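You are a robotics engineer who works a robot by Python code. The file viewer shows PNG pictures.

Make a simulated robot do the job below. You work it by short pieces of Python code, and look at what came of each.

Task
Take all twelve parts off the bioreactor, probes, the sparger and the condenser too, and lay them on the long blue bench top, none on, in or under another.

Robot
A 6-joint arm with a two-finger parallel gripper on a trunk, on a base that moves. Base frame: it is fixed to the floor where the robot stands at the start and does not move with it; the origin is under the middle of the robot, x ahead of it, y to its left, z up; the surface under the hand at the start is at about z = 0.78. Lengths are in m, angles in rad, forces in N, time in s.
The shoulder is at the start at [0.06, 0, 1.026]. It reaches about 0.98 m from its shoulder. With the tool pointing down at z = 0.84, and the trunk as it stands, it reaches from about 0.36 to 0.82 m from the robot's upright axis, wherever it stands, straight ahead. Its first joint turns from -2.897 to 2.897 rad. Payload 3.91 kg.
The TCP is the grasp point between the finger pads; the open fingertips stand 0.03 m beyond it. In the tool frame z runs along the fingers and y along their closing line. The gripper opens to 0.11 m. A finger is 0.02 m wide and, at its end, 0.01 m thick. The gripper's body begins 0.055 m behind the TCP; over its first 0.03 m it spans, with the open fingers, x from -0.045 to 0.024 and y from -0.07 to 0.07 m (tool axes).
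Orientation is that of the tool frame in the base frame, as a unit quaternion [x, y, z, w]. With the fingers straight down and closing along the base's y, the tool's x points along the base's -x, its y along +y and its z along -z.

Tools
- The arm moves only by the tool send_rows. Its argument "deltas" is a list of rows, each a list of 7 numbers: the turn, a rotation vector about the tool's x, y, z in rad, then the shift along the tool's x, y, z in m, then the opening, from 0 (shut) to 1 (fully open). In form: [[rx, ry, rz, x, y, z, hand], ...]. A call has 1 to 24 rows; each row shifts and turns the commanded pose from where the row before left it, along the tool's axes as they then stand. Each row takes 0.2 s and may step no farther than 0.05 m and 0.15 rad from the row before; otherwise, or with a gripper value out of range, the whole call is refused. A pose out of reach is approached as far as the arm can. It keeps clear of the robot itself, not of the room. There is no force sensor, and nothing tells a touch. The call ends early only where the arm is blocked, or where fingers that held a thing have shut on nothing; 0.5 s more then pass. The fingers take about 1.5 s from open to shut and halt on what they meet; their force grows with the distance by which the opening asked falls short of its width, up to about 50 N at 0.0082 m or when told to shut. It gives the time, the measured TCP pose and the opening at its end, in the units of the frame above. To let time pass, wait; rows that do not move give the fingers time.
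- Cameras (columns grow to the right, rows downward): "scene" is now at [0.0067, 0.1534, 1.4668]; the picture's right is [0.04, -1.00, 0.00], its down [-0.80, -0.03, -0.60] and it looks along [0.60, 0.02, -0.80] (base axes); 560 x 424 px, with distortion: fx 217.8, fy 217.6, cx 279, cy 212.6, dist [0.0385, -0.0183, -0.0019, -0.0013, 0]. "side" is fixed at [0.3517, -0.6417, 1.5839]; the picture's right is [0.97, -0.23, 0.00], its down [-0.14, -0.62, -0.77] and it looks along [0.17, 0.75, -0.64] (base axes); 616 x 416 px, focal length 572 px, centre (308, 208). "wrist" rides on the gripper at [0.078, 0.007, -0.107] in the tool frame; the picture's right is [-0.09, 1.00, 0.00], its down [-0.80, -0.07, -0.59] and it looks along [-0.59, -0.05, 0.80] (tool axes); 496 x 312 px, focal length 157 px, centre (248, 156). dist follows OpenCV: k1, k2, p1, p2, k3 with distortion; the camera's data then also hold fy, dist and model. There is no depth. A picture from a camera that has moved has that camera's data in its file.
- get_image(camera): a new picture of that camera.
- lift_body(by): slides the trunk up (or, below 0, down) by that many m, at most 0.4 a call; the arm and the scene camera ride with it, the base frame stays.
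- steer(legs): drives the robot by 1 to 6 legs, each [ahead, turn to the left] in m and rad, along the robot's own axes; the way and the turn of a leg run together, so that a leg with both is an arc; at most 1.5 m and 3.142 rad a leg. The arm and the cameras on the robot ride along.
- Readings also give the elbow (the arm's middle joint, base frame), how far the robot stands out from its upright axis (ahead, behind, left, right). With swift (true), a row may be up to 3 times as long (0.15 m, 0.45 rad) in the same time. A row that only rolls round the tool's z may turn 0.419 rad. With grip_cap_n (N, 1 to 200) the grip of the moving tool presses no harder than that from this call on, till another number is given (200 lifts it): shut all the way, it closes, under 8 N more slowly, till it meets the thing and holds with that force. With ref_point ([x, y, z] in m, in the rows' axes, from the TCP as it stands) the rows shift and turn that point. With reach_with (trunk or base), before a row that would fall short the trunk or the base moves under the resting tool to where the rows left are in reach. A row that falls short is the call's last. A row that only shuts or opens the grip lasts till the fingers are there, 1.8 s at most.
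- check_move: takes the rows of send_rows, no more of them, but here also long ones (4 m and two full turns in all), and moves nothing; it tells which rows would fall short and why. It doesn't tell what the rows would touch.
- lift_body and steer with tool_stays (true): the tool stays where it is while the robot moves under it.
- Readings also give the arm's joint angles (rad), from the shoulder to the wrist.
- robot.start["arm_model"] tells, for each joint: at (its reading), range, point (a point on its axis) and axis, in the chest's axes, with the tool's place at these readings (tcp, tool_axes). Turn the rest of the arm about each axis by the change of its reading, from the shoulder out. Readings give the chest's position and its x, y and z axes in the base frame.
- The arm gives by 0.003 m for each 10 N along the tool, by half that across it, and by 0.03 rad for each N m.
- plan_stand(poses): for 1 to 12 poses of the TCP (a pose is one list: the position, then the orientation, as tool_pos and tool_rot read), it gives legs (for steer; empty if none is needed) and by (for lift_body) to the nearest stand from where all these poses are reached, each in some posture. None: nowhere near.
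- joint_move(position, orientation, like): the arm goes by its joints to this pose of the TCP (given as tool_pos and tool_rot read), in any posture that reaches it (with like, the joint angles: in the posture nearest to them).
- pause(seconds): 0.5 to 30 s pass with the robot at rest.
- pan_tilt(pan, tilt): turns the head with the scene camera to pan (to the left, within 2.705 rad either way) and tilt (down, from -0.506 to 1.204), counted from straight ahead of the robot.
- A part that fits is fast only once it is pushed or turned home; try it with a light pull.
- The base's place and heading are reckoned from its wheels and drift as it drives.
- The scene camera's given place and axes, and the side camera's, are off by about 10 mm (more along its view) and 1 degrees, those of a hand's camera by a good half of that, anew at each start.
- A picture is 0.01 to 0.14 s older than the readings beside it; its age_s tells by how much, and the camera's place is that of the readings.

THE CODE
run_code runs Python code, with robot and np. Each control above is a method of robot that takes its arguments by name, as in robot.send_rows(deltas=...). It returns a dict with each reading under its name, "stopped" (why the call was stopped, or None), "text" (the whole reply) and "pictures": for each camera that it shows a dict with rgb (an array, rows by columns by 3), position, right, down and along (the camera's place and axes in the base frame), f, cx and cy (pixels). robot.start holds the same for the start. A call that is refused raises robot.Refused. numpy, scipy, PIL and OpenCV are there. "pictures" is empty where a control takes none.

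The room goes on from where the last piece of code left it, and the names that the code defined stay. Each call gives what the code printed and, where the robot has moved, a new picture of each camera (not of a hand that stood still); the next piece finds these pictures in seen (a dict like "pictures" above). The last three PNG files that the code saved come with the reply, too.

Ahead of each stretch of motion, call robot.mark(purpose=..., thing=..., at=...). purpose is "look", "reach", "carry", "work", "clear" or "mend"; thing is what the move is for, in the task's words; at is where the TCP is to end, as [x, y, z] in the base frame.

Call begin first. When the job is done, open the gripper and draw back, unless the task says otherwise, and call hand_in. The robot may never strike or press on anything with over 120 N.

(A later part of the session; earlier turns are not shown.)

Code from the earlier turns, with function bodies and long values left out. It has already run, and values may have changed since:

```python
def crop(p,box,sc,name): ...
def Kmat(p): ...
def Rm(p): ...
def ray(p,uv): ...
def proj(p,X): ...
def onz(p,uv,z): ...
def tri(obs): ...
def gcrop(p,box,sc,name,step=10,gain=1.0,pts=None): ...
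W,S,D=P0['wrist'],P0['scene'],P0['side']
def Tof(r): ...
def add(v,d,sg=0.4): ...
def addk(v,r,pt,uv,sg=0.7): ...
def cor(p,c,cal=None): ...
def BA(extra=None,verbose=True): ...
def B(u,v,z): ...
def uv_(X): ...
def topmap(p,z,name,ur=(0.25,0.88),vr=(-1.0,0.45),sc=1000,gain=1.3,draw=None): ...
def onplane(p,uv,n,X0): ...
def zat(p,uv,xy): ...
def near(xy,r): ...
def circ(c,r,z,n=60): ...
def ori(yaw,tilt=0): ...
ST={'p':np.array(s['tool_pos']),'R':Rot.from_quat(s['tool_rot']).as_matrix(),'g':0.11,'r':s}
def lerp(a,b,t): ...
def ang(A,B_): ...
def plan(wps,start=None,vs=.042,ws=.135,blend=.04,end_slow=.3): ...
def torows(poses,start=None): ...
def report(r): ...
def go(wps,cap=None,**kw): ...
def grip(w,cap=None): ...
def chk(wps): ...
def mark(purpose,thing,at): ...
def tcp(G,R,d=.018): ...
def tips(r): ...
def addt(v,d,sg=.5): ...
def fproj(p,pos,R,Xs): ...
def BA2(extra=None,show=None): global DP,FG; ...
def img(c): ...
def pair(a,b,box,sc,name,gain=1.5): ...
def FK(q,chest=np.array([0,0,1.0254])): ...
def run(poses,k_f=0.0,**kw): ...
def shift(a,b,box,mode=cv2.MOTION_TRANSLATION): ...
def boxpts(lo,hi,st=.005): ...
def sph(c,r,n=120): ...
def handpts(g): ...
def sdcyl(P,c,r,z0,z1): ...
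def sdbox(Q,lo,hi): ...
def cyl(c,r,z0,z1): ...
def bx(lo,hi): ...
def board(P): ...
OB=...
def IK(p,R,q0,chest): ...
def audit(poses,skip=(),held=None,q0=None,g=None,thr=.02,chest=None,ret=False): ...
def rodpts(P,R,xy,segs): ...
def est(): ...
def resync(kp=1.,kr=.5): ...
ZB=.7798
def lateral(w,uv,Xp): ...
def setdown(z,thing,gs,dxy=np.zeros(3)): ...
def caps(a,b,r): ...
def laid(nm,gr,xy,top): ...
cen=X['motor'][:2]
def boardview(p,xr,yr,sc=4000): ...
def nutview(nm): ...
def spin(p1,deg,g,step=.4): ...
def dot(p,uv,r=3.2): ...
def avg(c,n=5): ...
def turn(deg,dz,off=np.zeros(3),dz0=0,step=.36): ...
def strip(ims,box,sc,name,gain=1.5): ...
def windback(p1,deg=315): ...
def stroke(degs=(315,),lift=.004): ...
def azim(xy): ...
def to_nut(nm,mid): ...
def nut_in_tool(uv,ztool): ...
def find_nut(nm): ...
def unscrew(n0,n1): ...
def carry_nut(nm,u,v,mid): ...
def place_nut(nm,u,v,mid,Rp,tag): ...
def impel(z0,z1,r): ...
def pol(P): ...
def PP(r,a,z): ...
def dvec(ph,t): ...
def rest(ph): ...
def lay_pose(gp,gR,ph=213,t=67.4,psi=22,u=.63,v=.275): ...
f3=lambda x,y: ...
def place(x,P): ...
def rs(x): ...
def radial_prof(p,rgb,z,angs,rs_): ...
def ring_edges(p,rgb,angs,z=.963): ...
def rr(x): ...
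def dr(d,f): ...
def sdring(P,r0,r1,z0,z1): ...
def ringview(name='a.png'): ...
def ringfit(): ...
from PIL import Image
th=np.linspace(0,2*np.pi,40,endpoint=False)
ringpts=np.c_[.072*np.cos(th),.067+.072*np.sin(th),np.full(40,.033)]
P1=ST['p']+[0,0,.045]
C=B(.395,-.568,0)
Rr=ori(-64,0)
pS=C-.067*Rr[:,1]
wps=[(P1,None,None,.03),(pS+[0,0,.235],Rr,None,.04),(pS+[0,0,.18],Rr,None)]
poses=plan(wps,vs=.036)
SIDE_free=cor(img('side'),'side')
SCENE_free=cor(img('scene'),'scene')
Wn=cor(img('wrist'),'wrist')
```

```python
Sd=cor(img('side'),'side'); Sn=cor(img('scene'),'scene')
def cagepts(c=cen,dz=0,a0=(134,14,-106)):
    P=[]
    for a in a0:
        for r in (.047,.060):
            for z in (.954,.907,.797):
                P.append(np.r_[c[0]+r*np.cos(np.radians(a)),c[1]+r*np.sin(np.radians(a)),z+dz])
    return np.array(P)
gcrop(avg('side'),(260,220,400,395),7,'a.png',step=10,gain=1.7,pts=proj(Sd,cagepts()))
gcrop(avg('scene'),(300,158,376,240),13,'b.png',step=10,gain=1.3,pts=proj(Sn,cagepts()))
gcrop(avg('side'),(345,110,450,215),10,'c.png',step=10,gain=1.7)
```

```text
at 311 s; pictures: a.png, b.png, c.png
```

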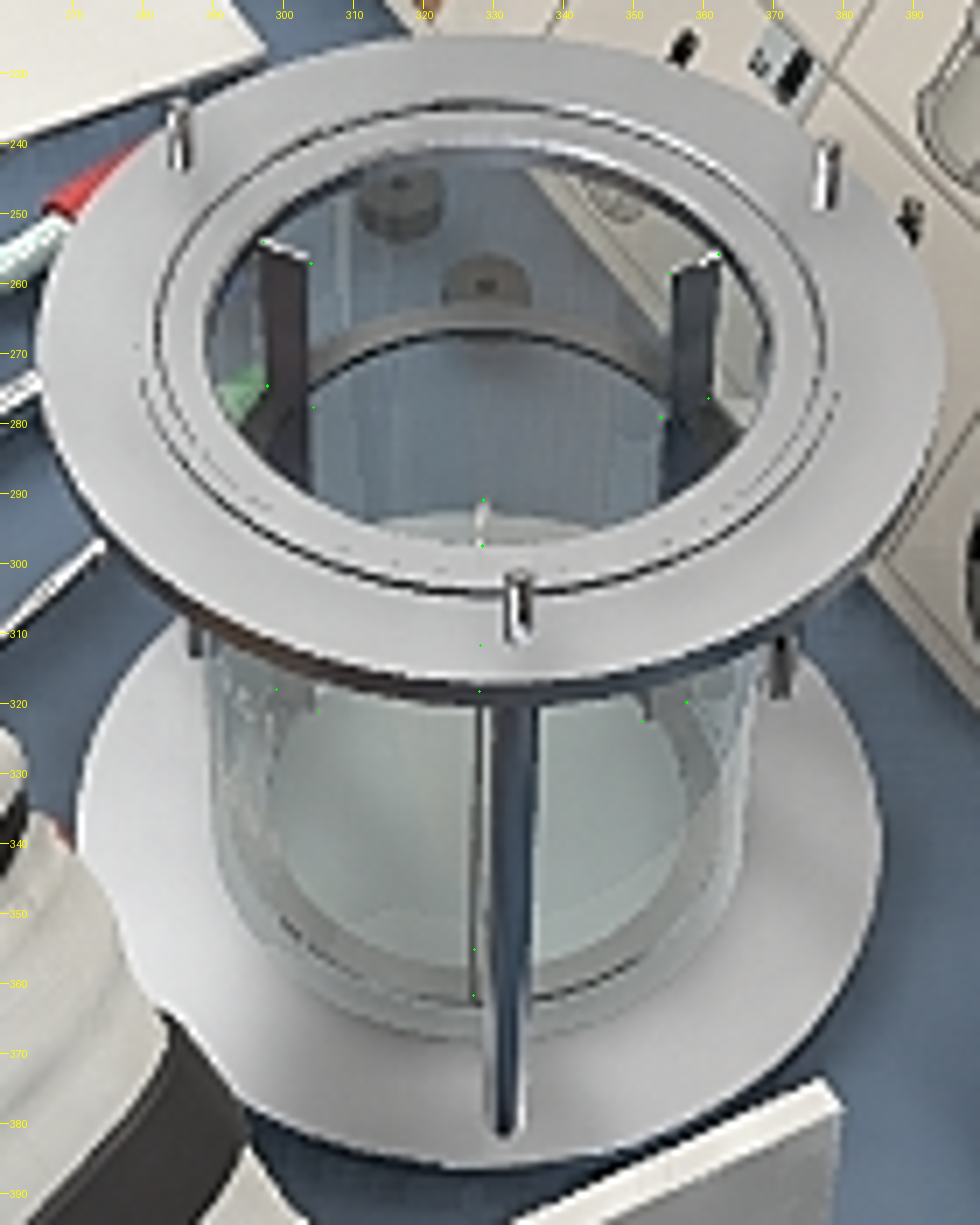

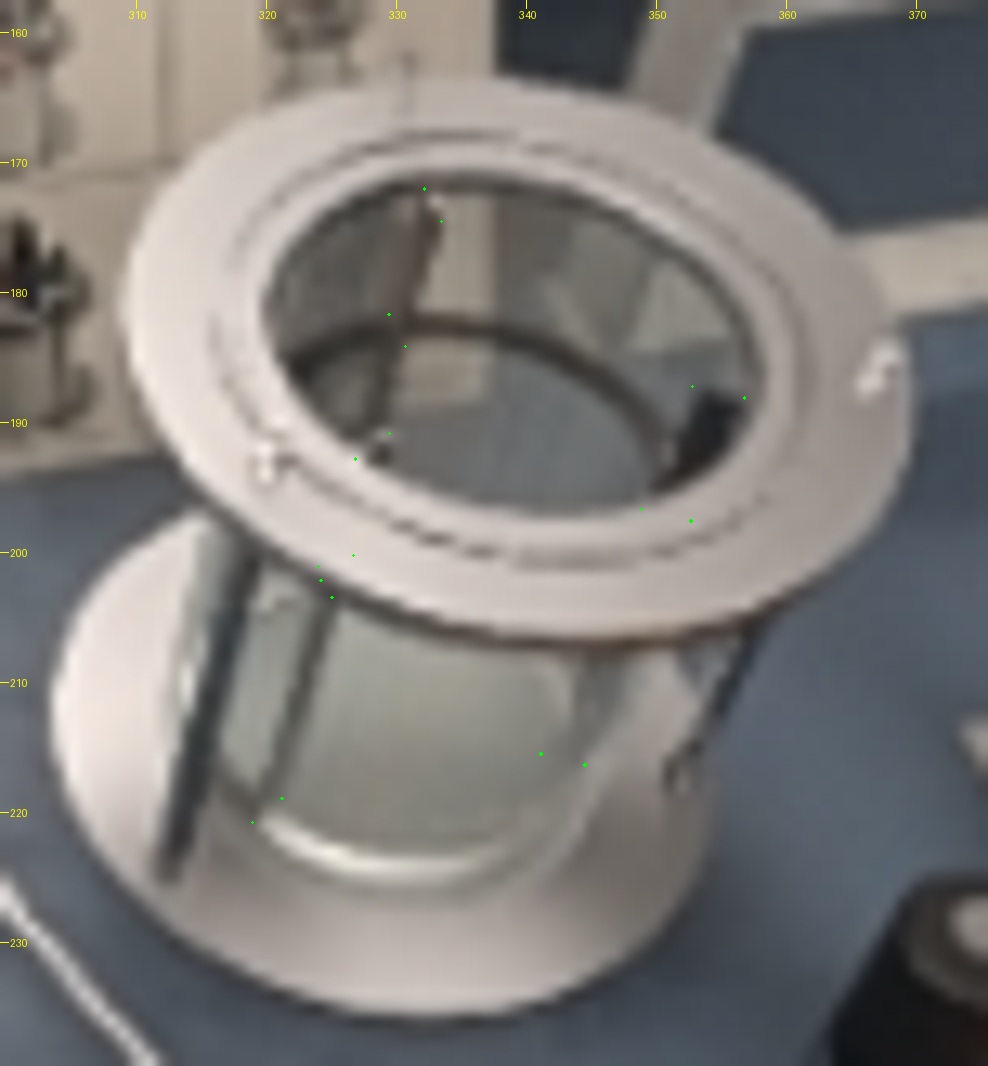

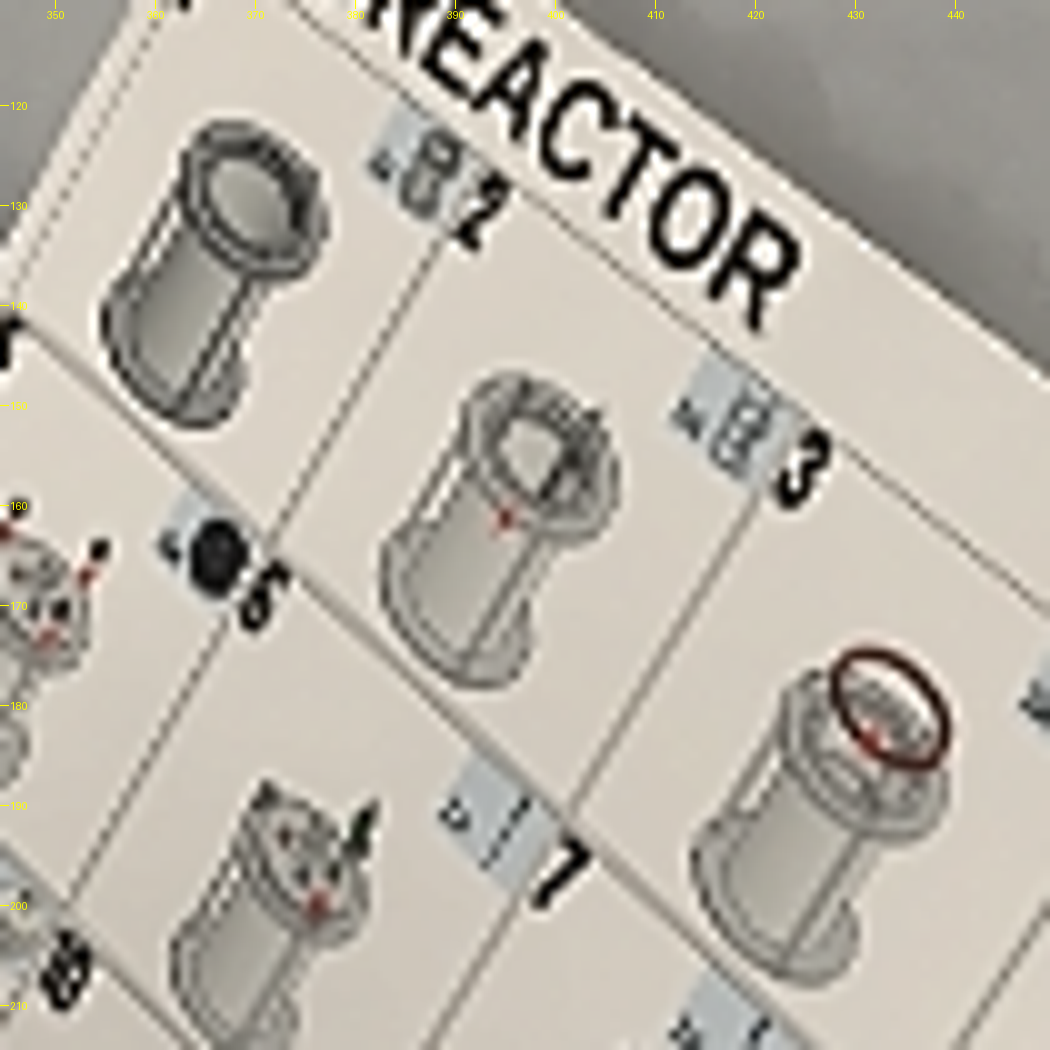

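```python
OB.pop('ring',None)
OB['seal']=cyl(B(.396,-.566,0)[:2],.072,ZB,ZB+.005)
Rb=ori(-46,0); print(Rb[:,0],np.degrees(np.arctan2(Rb[1,0],Rb[0,0])))
off=np.array([.0012,-.0003,0])
Gb=PP(.0445,134,.962)+off
wpsA=[(ST['p']+[0,0,.03],None,None,.01),(ST['p']+[0,0,.215],None,None,.06),(Gb+[0,0,.075],Rb,.014,.03),(Gb+[0,0,.036],Rb,.014)]
posesA=plan(wpsA,vs=.04,end_slow=.2)
q=audit(posesA,skip=('bench',),thr=.04)
Cc=B(.565,-.583,0); Pc=Cc+np.r_[Gb[:2]-cen-off[:2],0]; Pc[2]=Gb[2]-(.793-ZB)
print(Pc,np.hypot(*Pc[:2]))
cage=np.vstack([np.c_[-.0445+.06*np.cos(th),.06*np.sin(th),np.full(40,z)] for z in (.008,.055,.11,.169)])
wpsB=[(Gb+[0,0,.225],Rb,0,.02),(np.r_[Pc[:2],Gb[2]+.185],Rb,0,.03),(Pc,Rb,0)]
posesB=plan(wpsB,start=(Gb,Rb,0),vs=.036)
audit(posesB,skip=('bench','reactor'),held=cage,g=.003,thr=.05,q0=q)
chk(wpsA+[(Gb,Rb,.014)]+wpsB)
```

```text
[-0.6947  0.7193  0.    ] 134.0
20 rows; clear: [(('fing', 'reactor'), (9.4), 19), (('fing', 'seal'), (12.6), 0), (('fing', 'nutR'), (26.8), 14), (('fing', 'nutL'), (31.6), 18), (('cam', 'ustand'), (34.3), 0)]
  ik err 0.0000 qmin [ 0.02  0.16  0.    1.36 -0.    0.8   0.24] qmax [0.88 0.9  0.   2.06 0.   1.16 0.78] maxstep [0.09 0.08 0.   0.11 0.   0.08 0.07]
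[ 0.6595 -0.3952  0.9488] 0.768805969459492
26 rows; clear: [(('held', 'rack'), (21.0), 20), (('held', 'nutB'), (24.3), 0), (('held', 'nutR'), (25.0), 0), (('held', 'nutL'), (26.8), 0), (('fing', 'nutL'), (31.5), 0), (('held', 'bin'), (36.5), 23), (('held', 'seal'), (37.9), 25)]
  ik err 0.0027 qmin [ 0.02  0.05  0.   -0.49 -0.    0.82  0.22] qmax [0.58 1.63 0.   2.08 0.   2.02 0.78] maxstep [0.07 0.24 0.   0.45 0.   0.21 0.07]
would fall short: row 7 (row 7: the arm is stretched; short by 0.021 m and 0.0 rad; another posture of the arm reaches the last pose; with reach_with the robot looks for a place from which the rows are in reach)
at 311 s; pictures: scene, wrist, side
```

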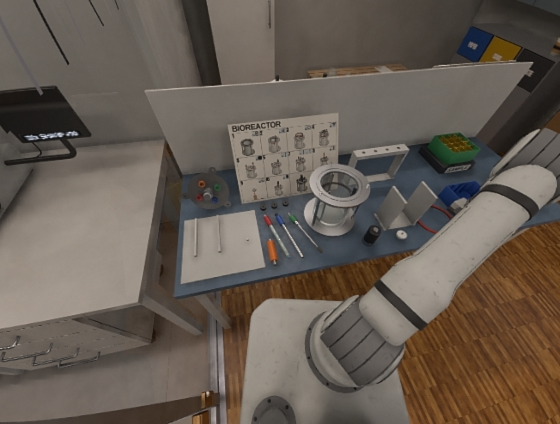

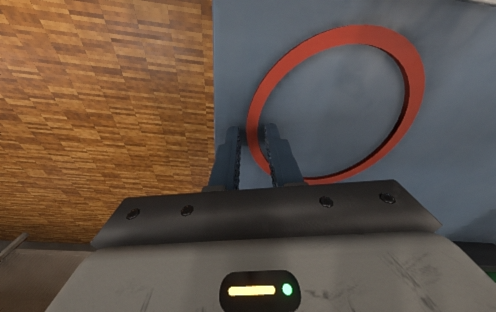

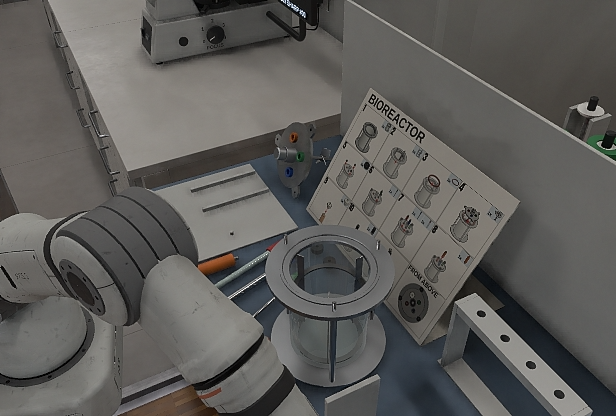

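```python
audit(plan(wpsB,start=(Gb+[0,0,.16],Rb,0),vs=.036),skip=('bench','reactor'),held=cage,g=.003,thr=.05,q0=q,chest=1.176)
k=6
print([p[0].round(3) for p in posesA[:8]])
mark('clear','seal ring',posesA[1][0])
# one flowing path: up from the seal and over to the blade
mark('reach','baffle cage',Gb)
run(posesA); print(est(),pol(est()-off))
w=img('wrist'); Wn=cor(w,'wrist')
gcrop(avg('wrist'),(190,70,320,195),9,'a.png',step=10,pts=proj(Wn,np.vstack([cagepts(),circ(cen,.0615,.96,72)])))
```

```text
21 rows; clear: [(('held', 'rack'), (21.0), 15), (('held', 'nutB'), (24.3), 0), (('held', 'nutR'), (25.0), 0), (('held', 'nutL'), (26.8), 0), (('held', 'bin'), (36.5), 18), (('held', 'seal'), (37.9), 20)]
  ik err 0.0000 qmin [ 0.02  0.18  0.    0.85 -0.    0.85  0.22] qmax [0.58 1.14 0.   2.07 0.   1.34 0.78] maxstep [0.07 0.1  0.   0.18 0.   0.08 0.07]
[array([ 0.463, -0.484,  0.828]), array([ 0.463, -0.484,  0.856]), array([ 0.463, -0.484,  0.895]), array([ 0.463, -0.484,  0.935]), array([ 0.463, -0.483,  0.975]), array([ 0.463, -0.47 ,  1.011]), array([ 0.465, -0.434,  1.028]), array([ 0.467, -0.395,  1.029])]
t 315.9 pos [ 0.4868 -0.0095  0.9972] err mm [-1.4 -1.  -0.8] rot err [ 0.006 -0.001 -0.005] grip 0.0127 stopped None q [0.024, 0.204, 0.0, 2.061, 0.005, 0.876, 0.78] chest z 1.0269
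[ 0.4869 -0.0094  0.9979] (np.float64(0.0448), np.float64(135.9))
at 316 s; pictures: scene, wrist, side, a.png
```

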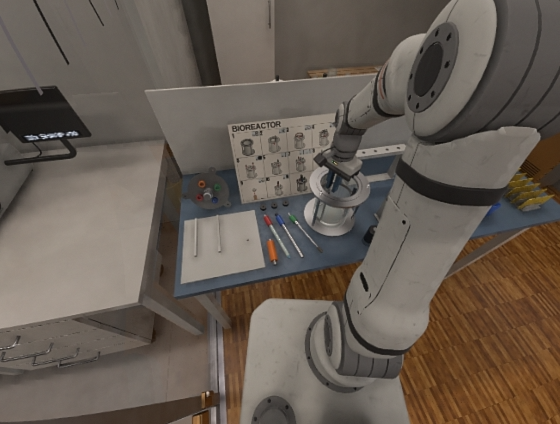

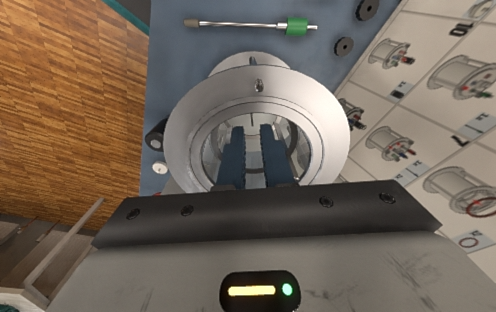

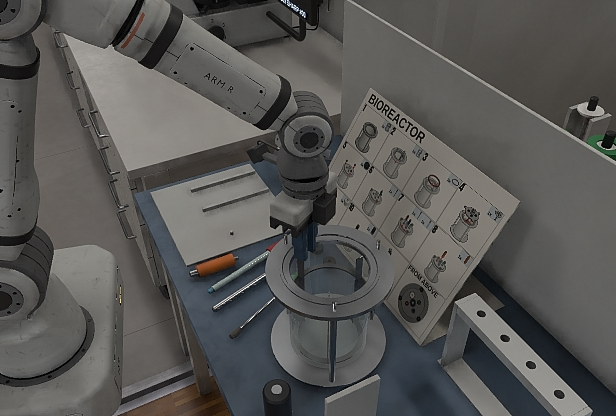

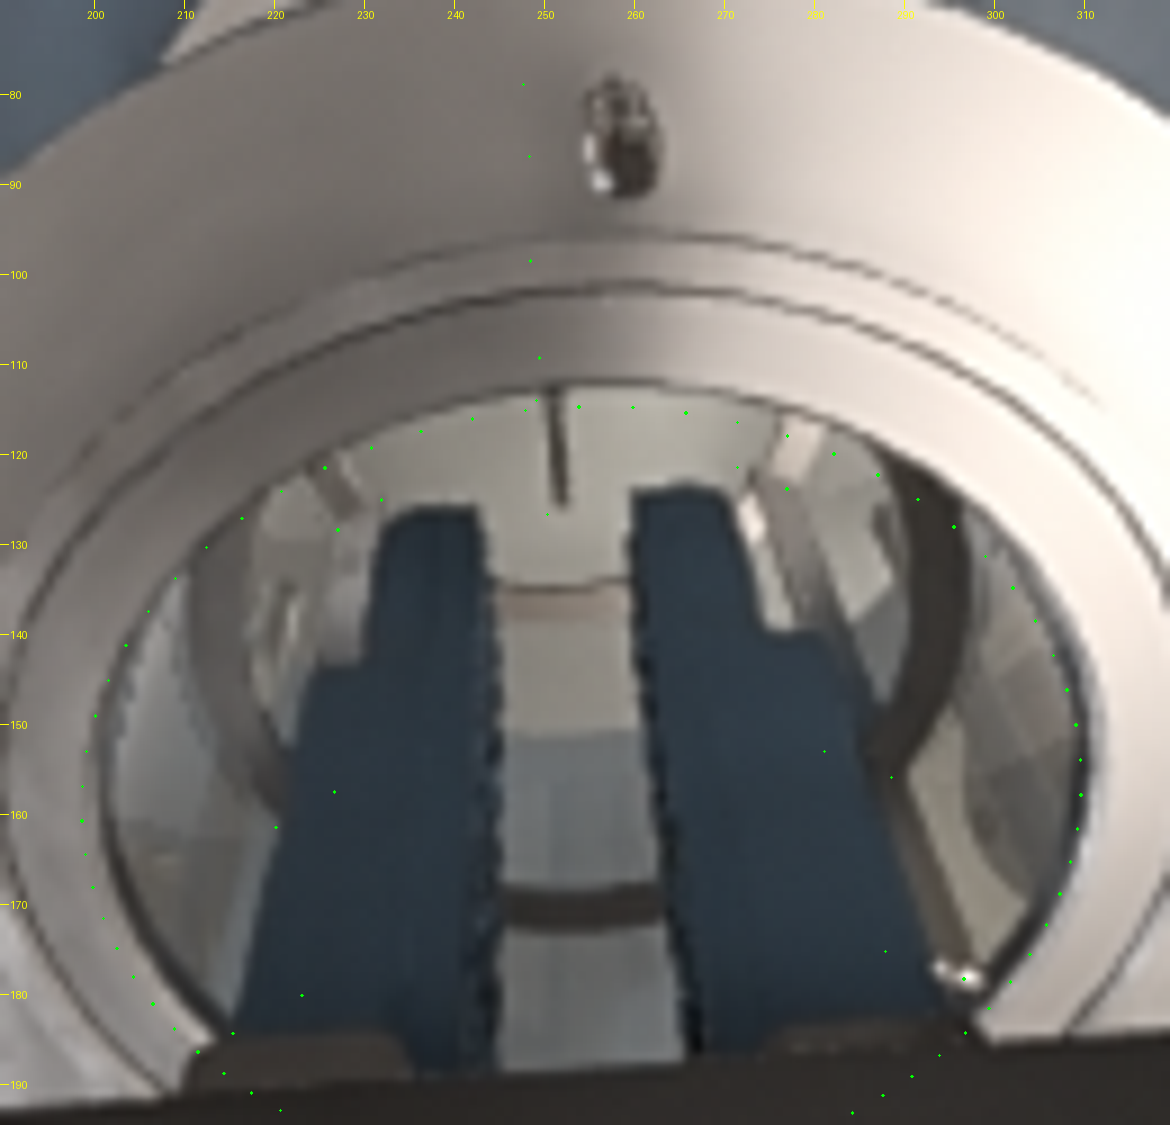

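```python
tp,tR=Tof(ST['r'])
print('tip px',proj(Wn,np.array([tp+tR@[.01,s*.012,.0304] for s in(-1,1)]+[tp+tR@[.01,s*.02,.0104] for s in(-1,1)])))
for uv,z in (((252,125.6),.954),((251,112.3),.961),((257,112),.961),((200.3,158),.961),((310.7,153),.961)):
    print(uv,(tR.T@(onz(Wn,np.array(uv),z)-tp)*1e3).round(1))
Sd=cor(img('side'),'side')
gcrop(avg('side'),(270,190,350,290),11,'b.png',step=10,gain=1.7,pts=proj(Sd,np.array([est()+tR@[a*.01,s*.0165,.0304] for s in(-1,1) for a in (-1,1)])))
```

```text
tip px [[235.6951 127.4687]
 [262.4851 125.1849]
 [224.3319 139.8535]
 [274.7117 135.7428]]
(252, 125.6) [ 4.1  2.6 43.2]
(251, 112.3) [20.4  2.7 36.3]
(257, 112) [20.2  8.  36.3]
(200.3, 158) [-25.  -55.4  35.8]
(310.7, 153) [-29.9  62.   36.4]
at 316 s; pictures: b.png
```

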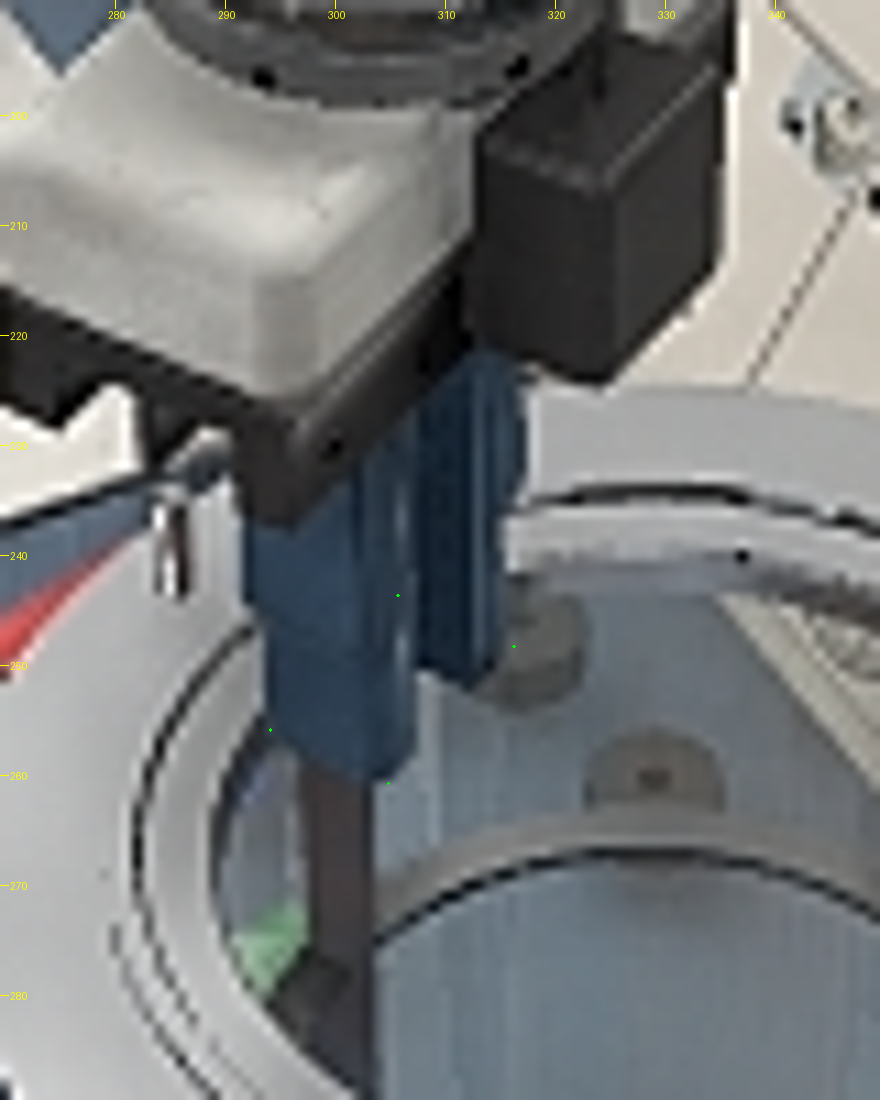

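```python
pa=est(); Gb2=pa+Rb@[.0005,.0006,0]; Gb2[2]=.962
cmd=Gb2+.5*(ST['p']-pa)*[1,1,0]
mark('reach','baffle cage',Gb2)
go([(cmd,Rb,None)],vs=.012); print(est(),(Rb.T@(est()-Gb2)*1e3).round(1))
w=img('wrist'); Wn=cor(w,'wrist')
gcrop(avg('wrist'),(190,70,320,195),9,'a.png',step=10,pts=proj(Wn,np.vstack([cagepts(),circ(cen,.0615,.96,72)])))
print(shift(D,img('side'),(290,345,385,385)))
```

```text
t 317.6 pos [ 0.4875 -0.0099  0.9615] err mm [-0.1 -1.8 -0.5] rot err [ 0.006 -0.001 -0.005] grip 0.0127 stopped None q [0.024, 0.26, 0.0, 2.098, 0.007, 0.784, 0.778] chest z 1.0269
[ 0.4875 -0.0095  0.9625] [-1.  -0.2 -0.5]
(array([ 0.1 , -0.08]), 0.976)
at 318 s; pictures: scene, wrist, side, a.png
```

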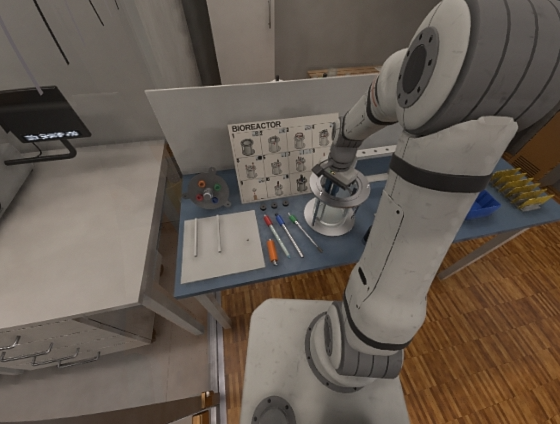

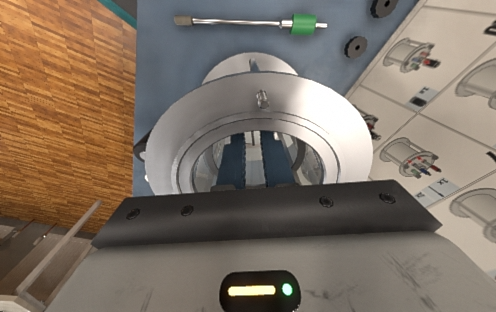

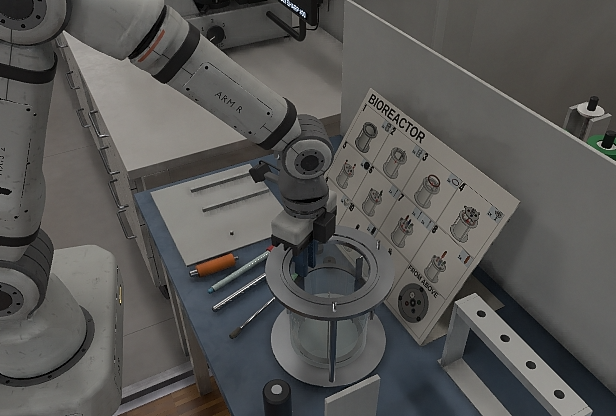

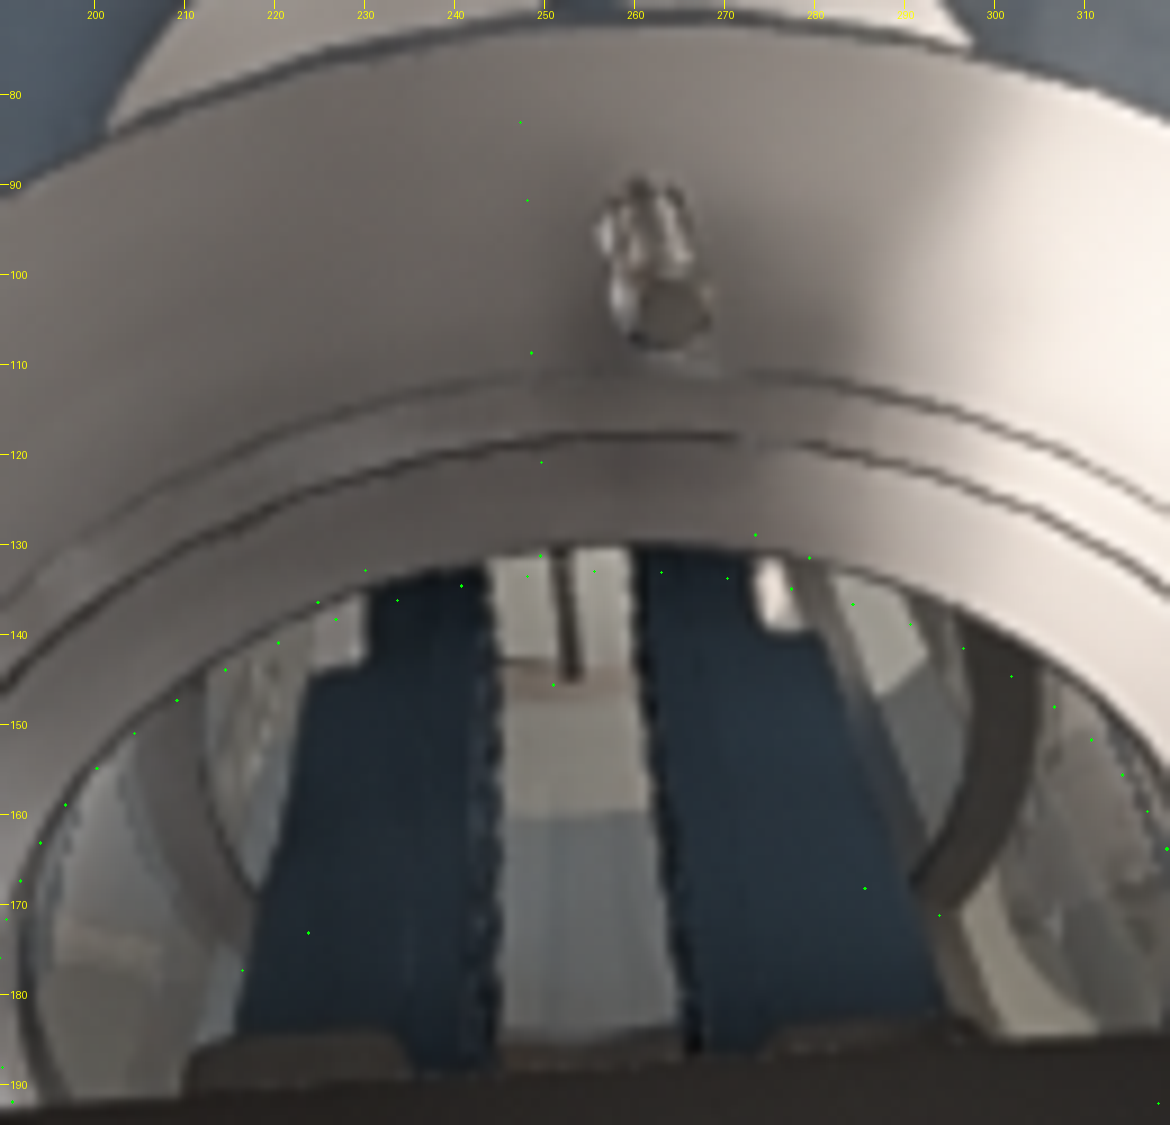

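```python
s0=avg('side')
grip(0.0,50)
w0=avg('wrist'); pg=est(); print(pg)
assert 0.0003<ST['r']['grip_width']<.005, ST['r']['grip_width']
mark('carry','baffle cage',Pc)
go([(np.r_[pg[:2]+.3*(ST['p']-pg)[:2],pg[2]+.014],None,None)],vs=.006); print(est())
print(shift(D,img('side'),(290,366,385,388)))
pair(s0,avg('side'),(260,220,400,395),5,'a.png',1.7)
pair(w0,avg('wrist'),(170,50,340,195),4,'b.png',1.2)
```

```text
t 318.1 pos [ 0.4877 -0.0099  0.9612] err mm [ 0.1 -1.8 -0.8] rot err [ 0.004  0.    -0.005] grip 0.0015 stopped None q [0.024, 0.262, 0.0, 2.098, 0.005, 0.784, 0.78] chest z 1.0269
[ 0.4875 -0.0096  0.9619]
t 319.5 pos [ 0.4859 -0.01    0.9765] err mm [-1.7 -0.8  0.6] rot err [ 0.007  0.001 -0.005] grip 0.0015 stopped None q [0.026, 0.236, 0.0, 2.084, 0.009, 0.824, 0.775] chest z 1.0269
[ 0.4863 -0.0097  0.9772]
(array([ 0.11, -0.07]), 0.973)
Traceback (most recent call last):
  File "code107", line 8, in <module>
    pair(s0,avg('side'),(260,220,400,395),5,'a.png',1.7)
    ~~~~^^^^^^^^^^^^^^^^^^^^^^^^^^^^^^^^^^^^^^^^^^^^^^^^
  File "code13", line 14, in pair
    ims=[Image.fromarray(np.clip(x['rgb']*gain,0,255).astype(np.uint8)).crop(box) for x in(a,b)]
                                 ~^^^^^^^
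IndexError: only integers, slices (`:`), ellipsis (`...`), numpy.newaxis (`None`) and integer or boolean arrays are valid indices
at 320 s; pictures: scene, wrist, side
```

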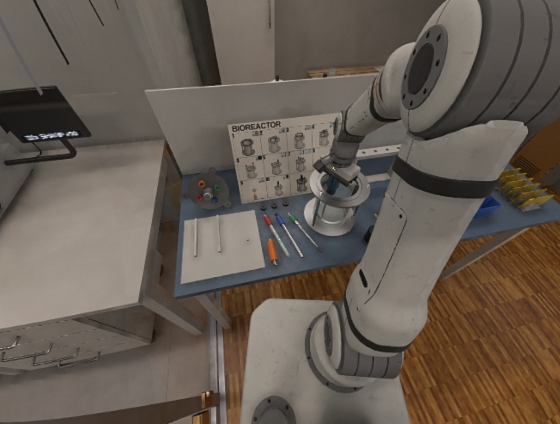

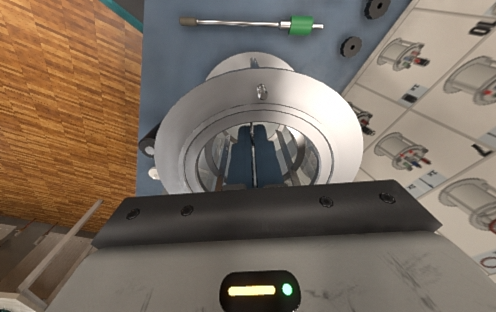

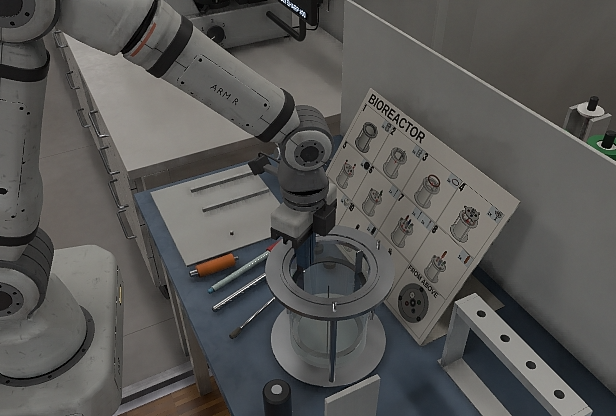

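```python
pair({'rgb':s0},{'rgb':avg('side')},(260,220,400,395),5,'a.png',1.7)
pair({'rgb':w0},{'rgb':avg('wrist')},(170,50,340,195),4,'b.png',1.2)
```

```text
at 320 s; pictures: a.png, b.png
```

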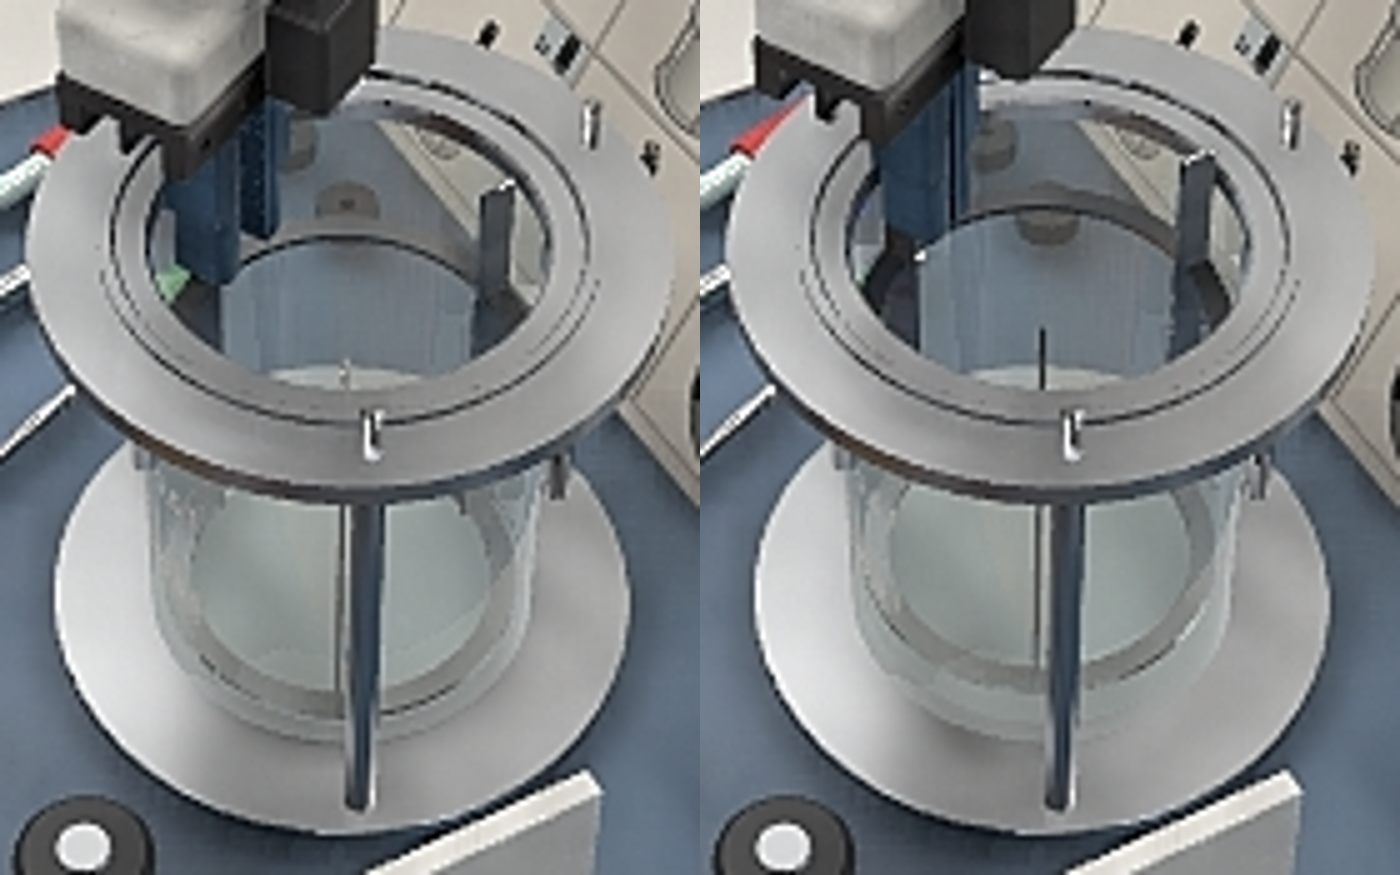

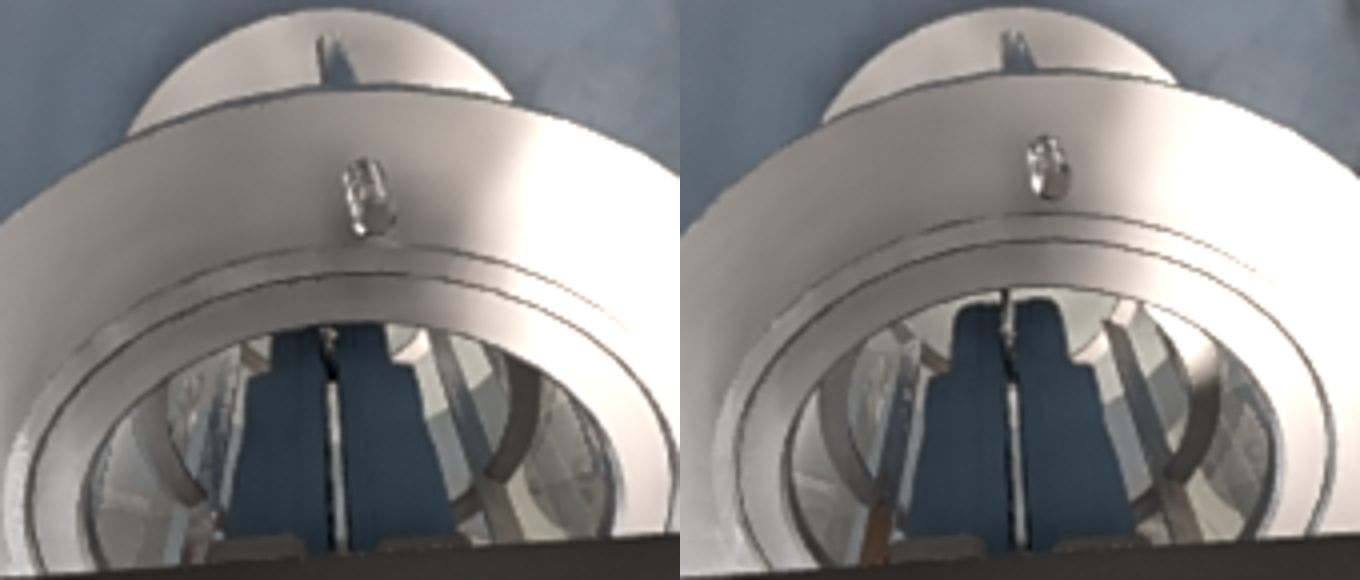

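```python
cz0=ST['r']['chest position'][2]; w1=avg('wrist')
r=robot.lift_body(by=.15); print(r['text'])
ST['r']=r; ST['p']=ST['p']+[0,0,r['chest position'][2]-cz0]; print(est(),ST['p'])
print(shift(D,img('side'),(290,366,385,388)))
Sd=cor(img('side'),'side')
dz=est()[2]-pg[2]
gcrop(avg('side'),(250,140,410,395),4.5,'a.png',step=20,gain=1.7,pts=proj(Sd,np.vstack([cagepts(dz=dz),circ(cen,.06,.797+dz,24)])))
pair({'rgb':w1},{'rgb':avg('wrist')},(170,50,340,195),4,'b.png',1.2)
```

```text
time: 321.9
tool_pos: [0.4878, -0.0105, 1.1249]
tool_rot: [0.393, 0.92, 0.002, -0.002]
grip_width: 0.0015
joint angles: [0.028, 0.237, 0.0, 2.084, 0.009, 0.822, 0.773]
elbow: [0.1898, -0.0033, 1.5556]
trunk travel left (down, up): [-0.601, 0.009]
robot x, y, heading: [0.0037, 0.0009, 0.002]
stands out: [0.544, 0.26, 0.263, 0.263]
chest position: [-0.0005, -0.0001, 1.175]
chest axes: [[1.0, 0.0, -0.0002], [0.0, 1.0, 0.0], [0.0002, 0.0, 1.0]]
head pan, tilt: [0.04, 0.925]
[ 0.4874 -0.0104  1.1252] [ 0.4876 -0.0092  1.124 ]
(array([ 0.13, -0.09]), 0.937)
at 322 s; pictures: scene, wrist, side, a.png, b.png
```

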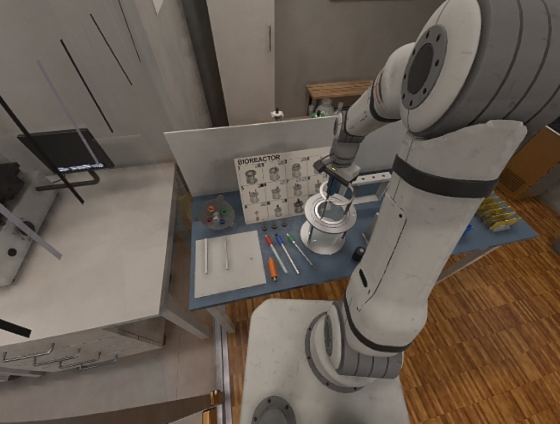

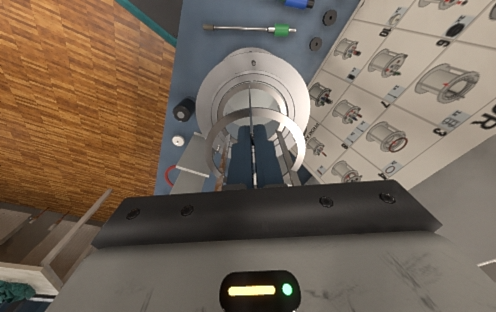

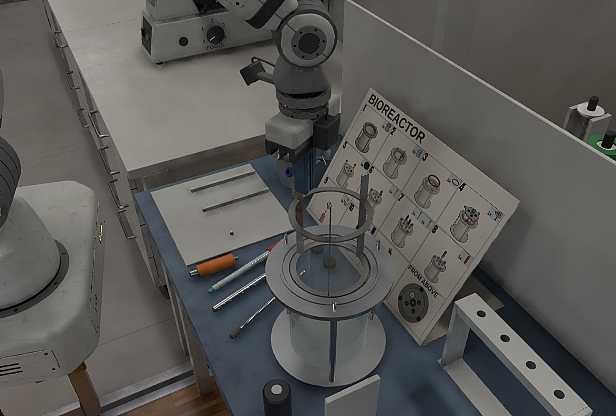

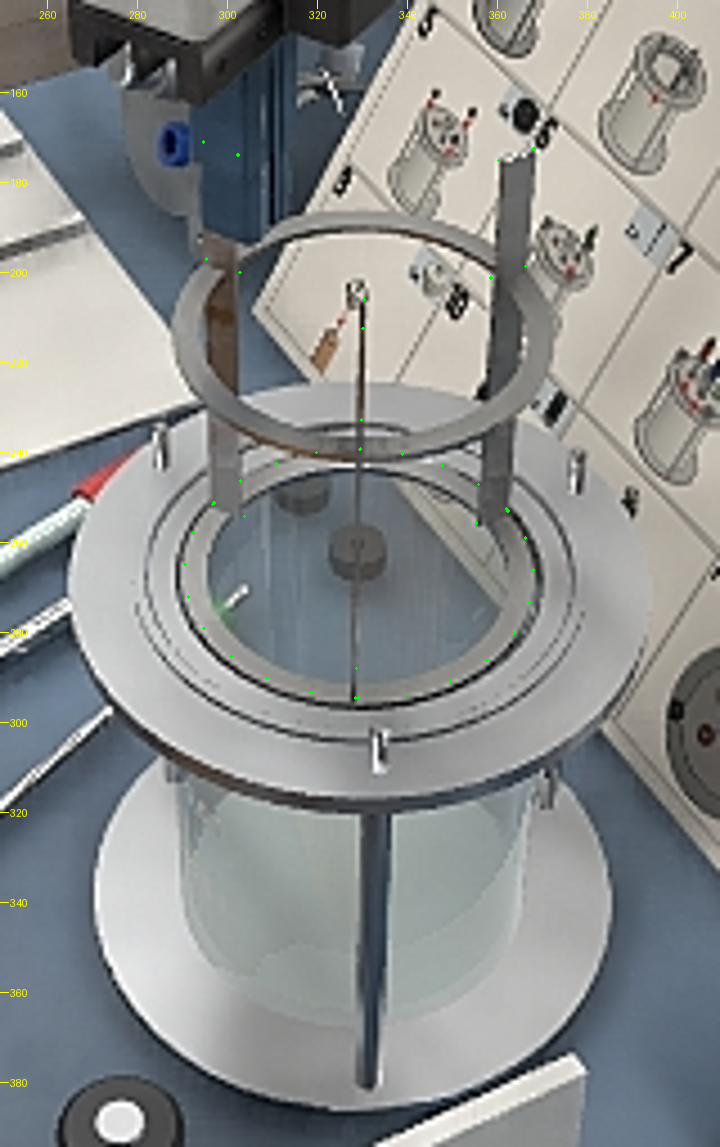

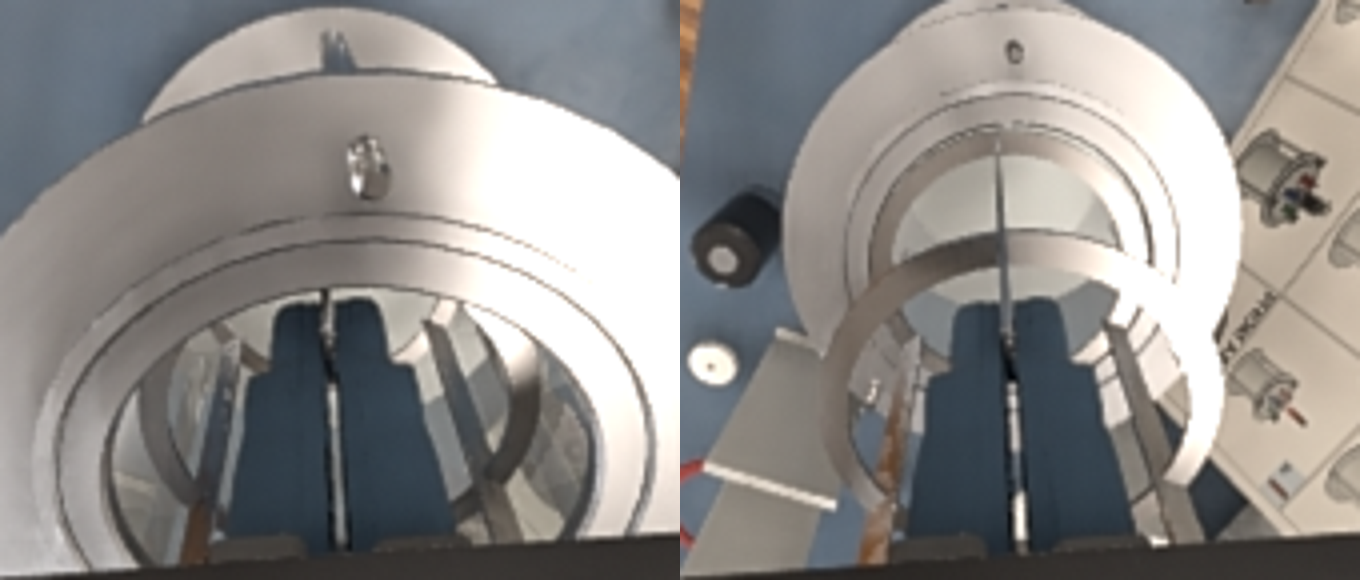

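```python
w2=avg('wrist')
Cc=B(.563,-.587,0); Pc=Cc+np.r_[Gb[:2]-cen-off[:2],0]; Pc[2]=pg[2]-(.793-ZB)
p0=np.r_[.5*(ST['p']+est())[:2],ST['p'][2]]
wps=[(p0+[0,0,.068],Rb,0,.02),(np.r_[Pc[:2],1.16],Rb,0,.015),(np.r_[Pc[:2],1.135],Rb,0)]
poses=plan(wps,vs=.034)
audit(poses,skip=('bench','reactor'),held=cage,g=.003,thr=.05)
t=robot.check_move(deltas=torows(poses))['text']; print(t)
chk(wps+[(Pc-[0,0,.005],Rb,0)])
assert 'every row' in t
mark('carry','baffle cage',Pc)
run(poses); print(est(),uv_(est()))
print(shift(D,img('side'),(290,366,385,388)))
pair({'rgb':w2},{'rgb':avg('wrist')},(170,50,340,195),4,'b.png',1.2)
Wn=cor(img('wrist'),'wrist'); topmap(Wn,ZB,'a.png',(.25,.8),(-.85,-.3),1600)
```

```text
18 rows; clear: [(('held', 'nutR'), (24.0), 0), (('held', 'nutB'), (25.0), 0), (('held', 'nutL'), (27.0), 0), (('held', 'rack'), (36.0), 17)]
  ik err 0.0000 qmin [ 0.02  0.16  0.    0.78 -0.    0.82  0.21] qmax [0.59 0.96 0.   2.08 0.01 1.41 0.78] maxstep [0.06 0.09 0.   0.17 0.01 0.08 0.06]
every row is in reach
every row is in reach
t 325.9 pos [ 0.655  -0.4018  1.1367] err mm [-3.5 -2.3  1.7] rot err [ 0.    -0.004 -0.005] grip 0.0015 stopped None q [0.593, 0.949, 0.0, 0.819, 0.003, 1.372, 0.213] chest z 1.175
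[ 0.6555 -0.4011  1.1369] [ 0.5375 -0.5491  1.1369]
(array([ 0.12, -0.12]), 0.926)
at 326 s; pictures: scene, wrist, side, b.png, a.png
```

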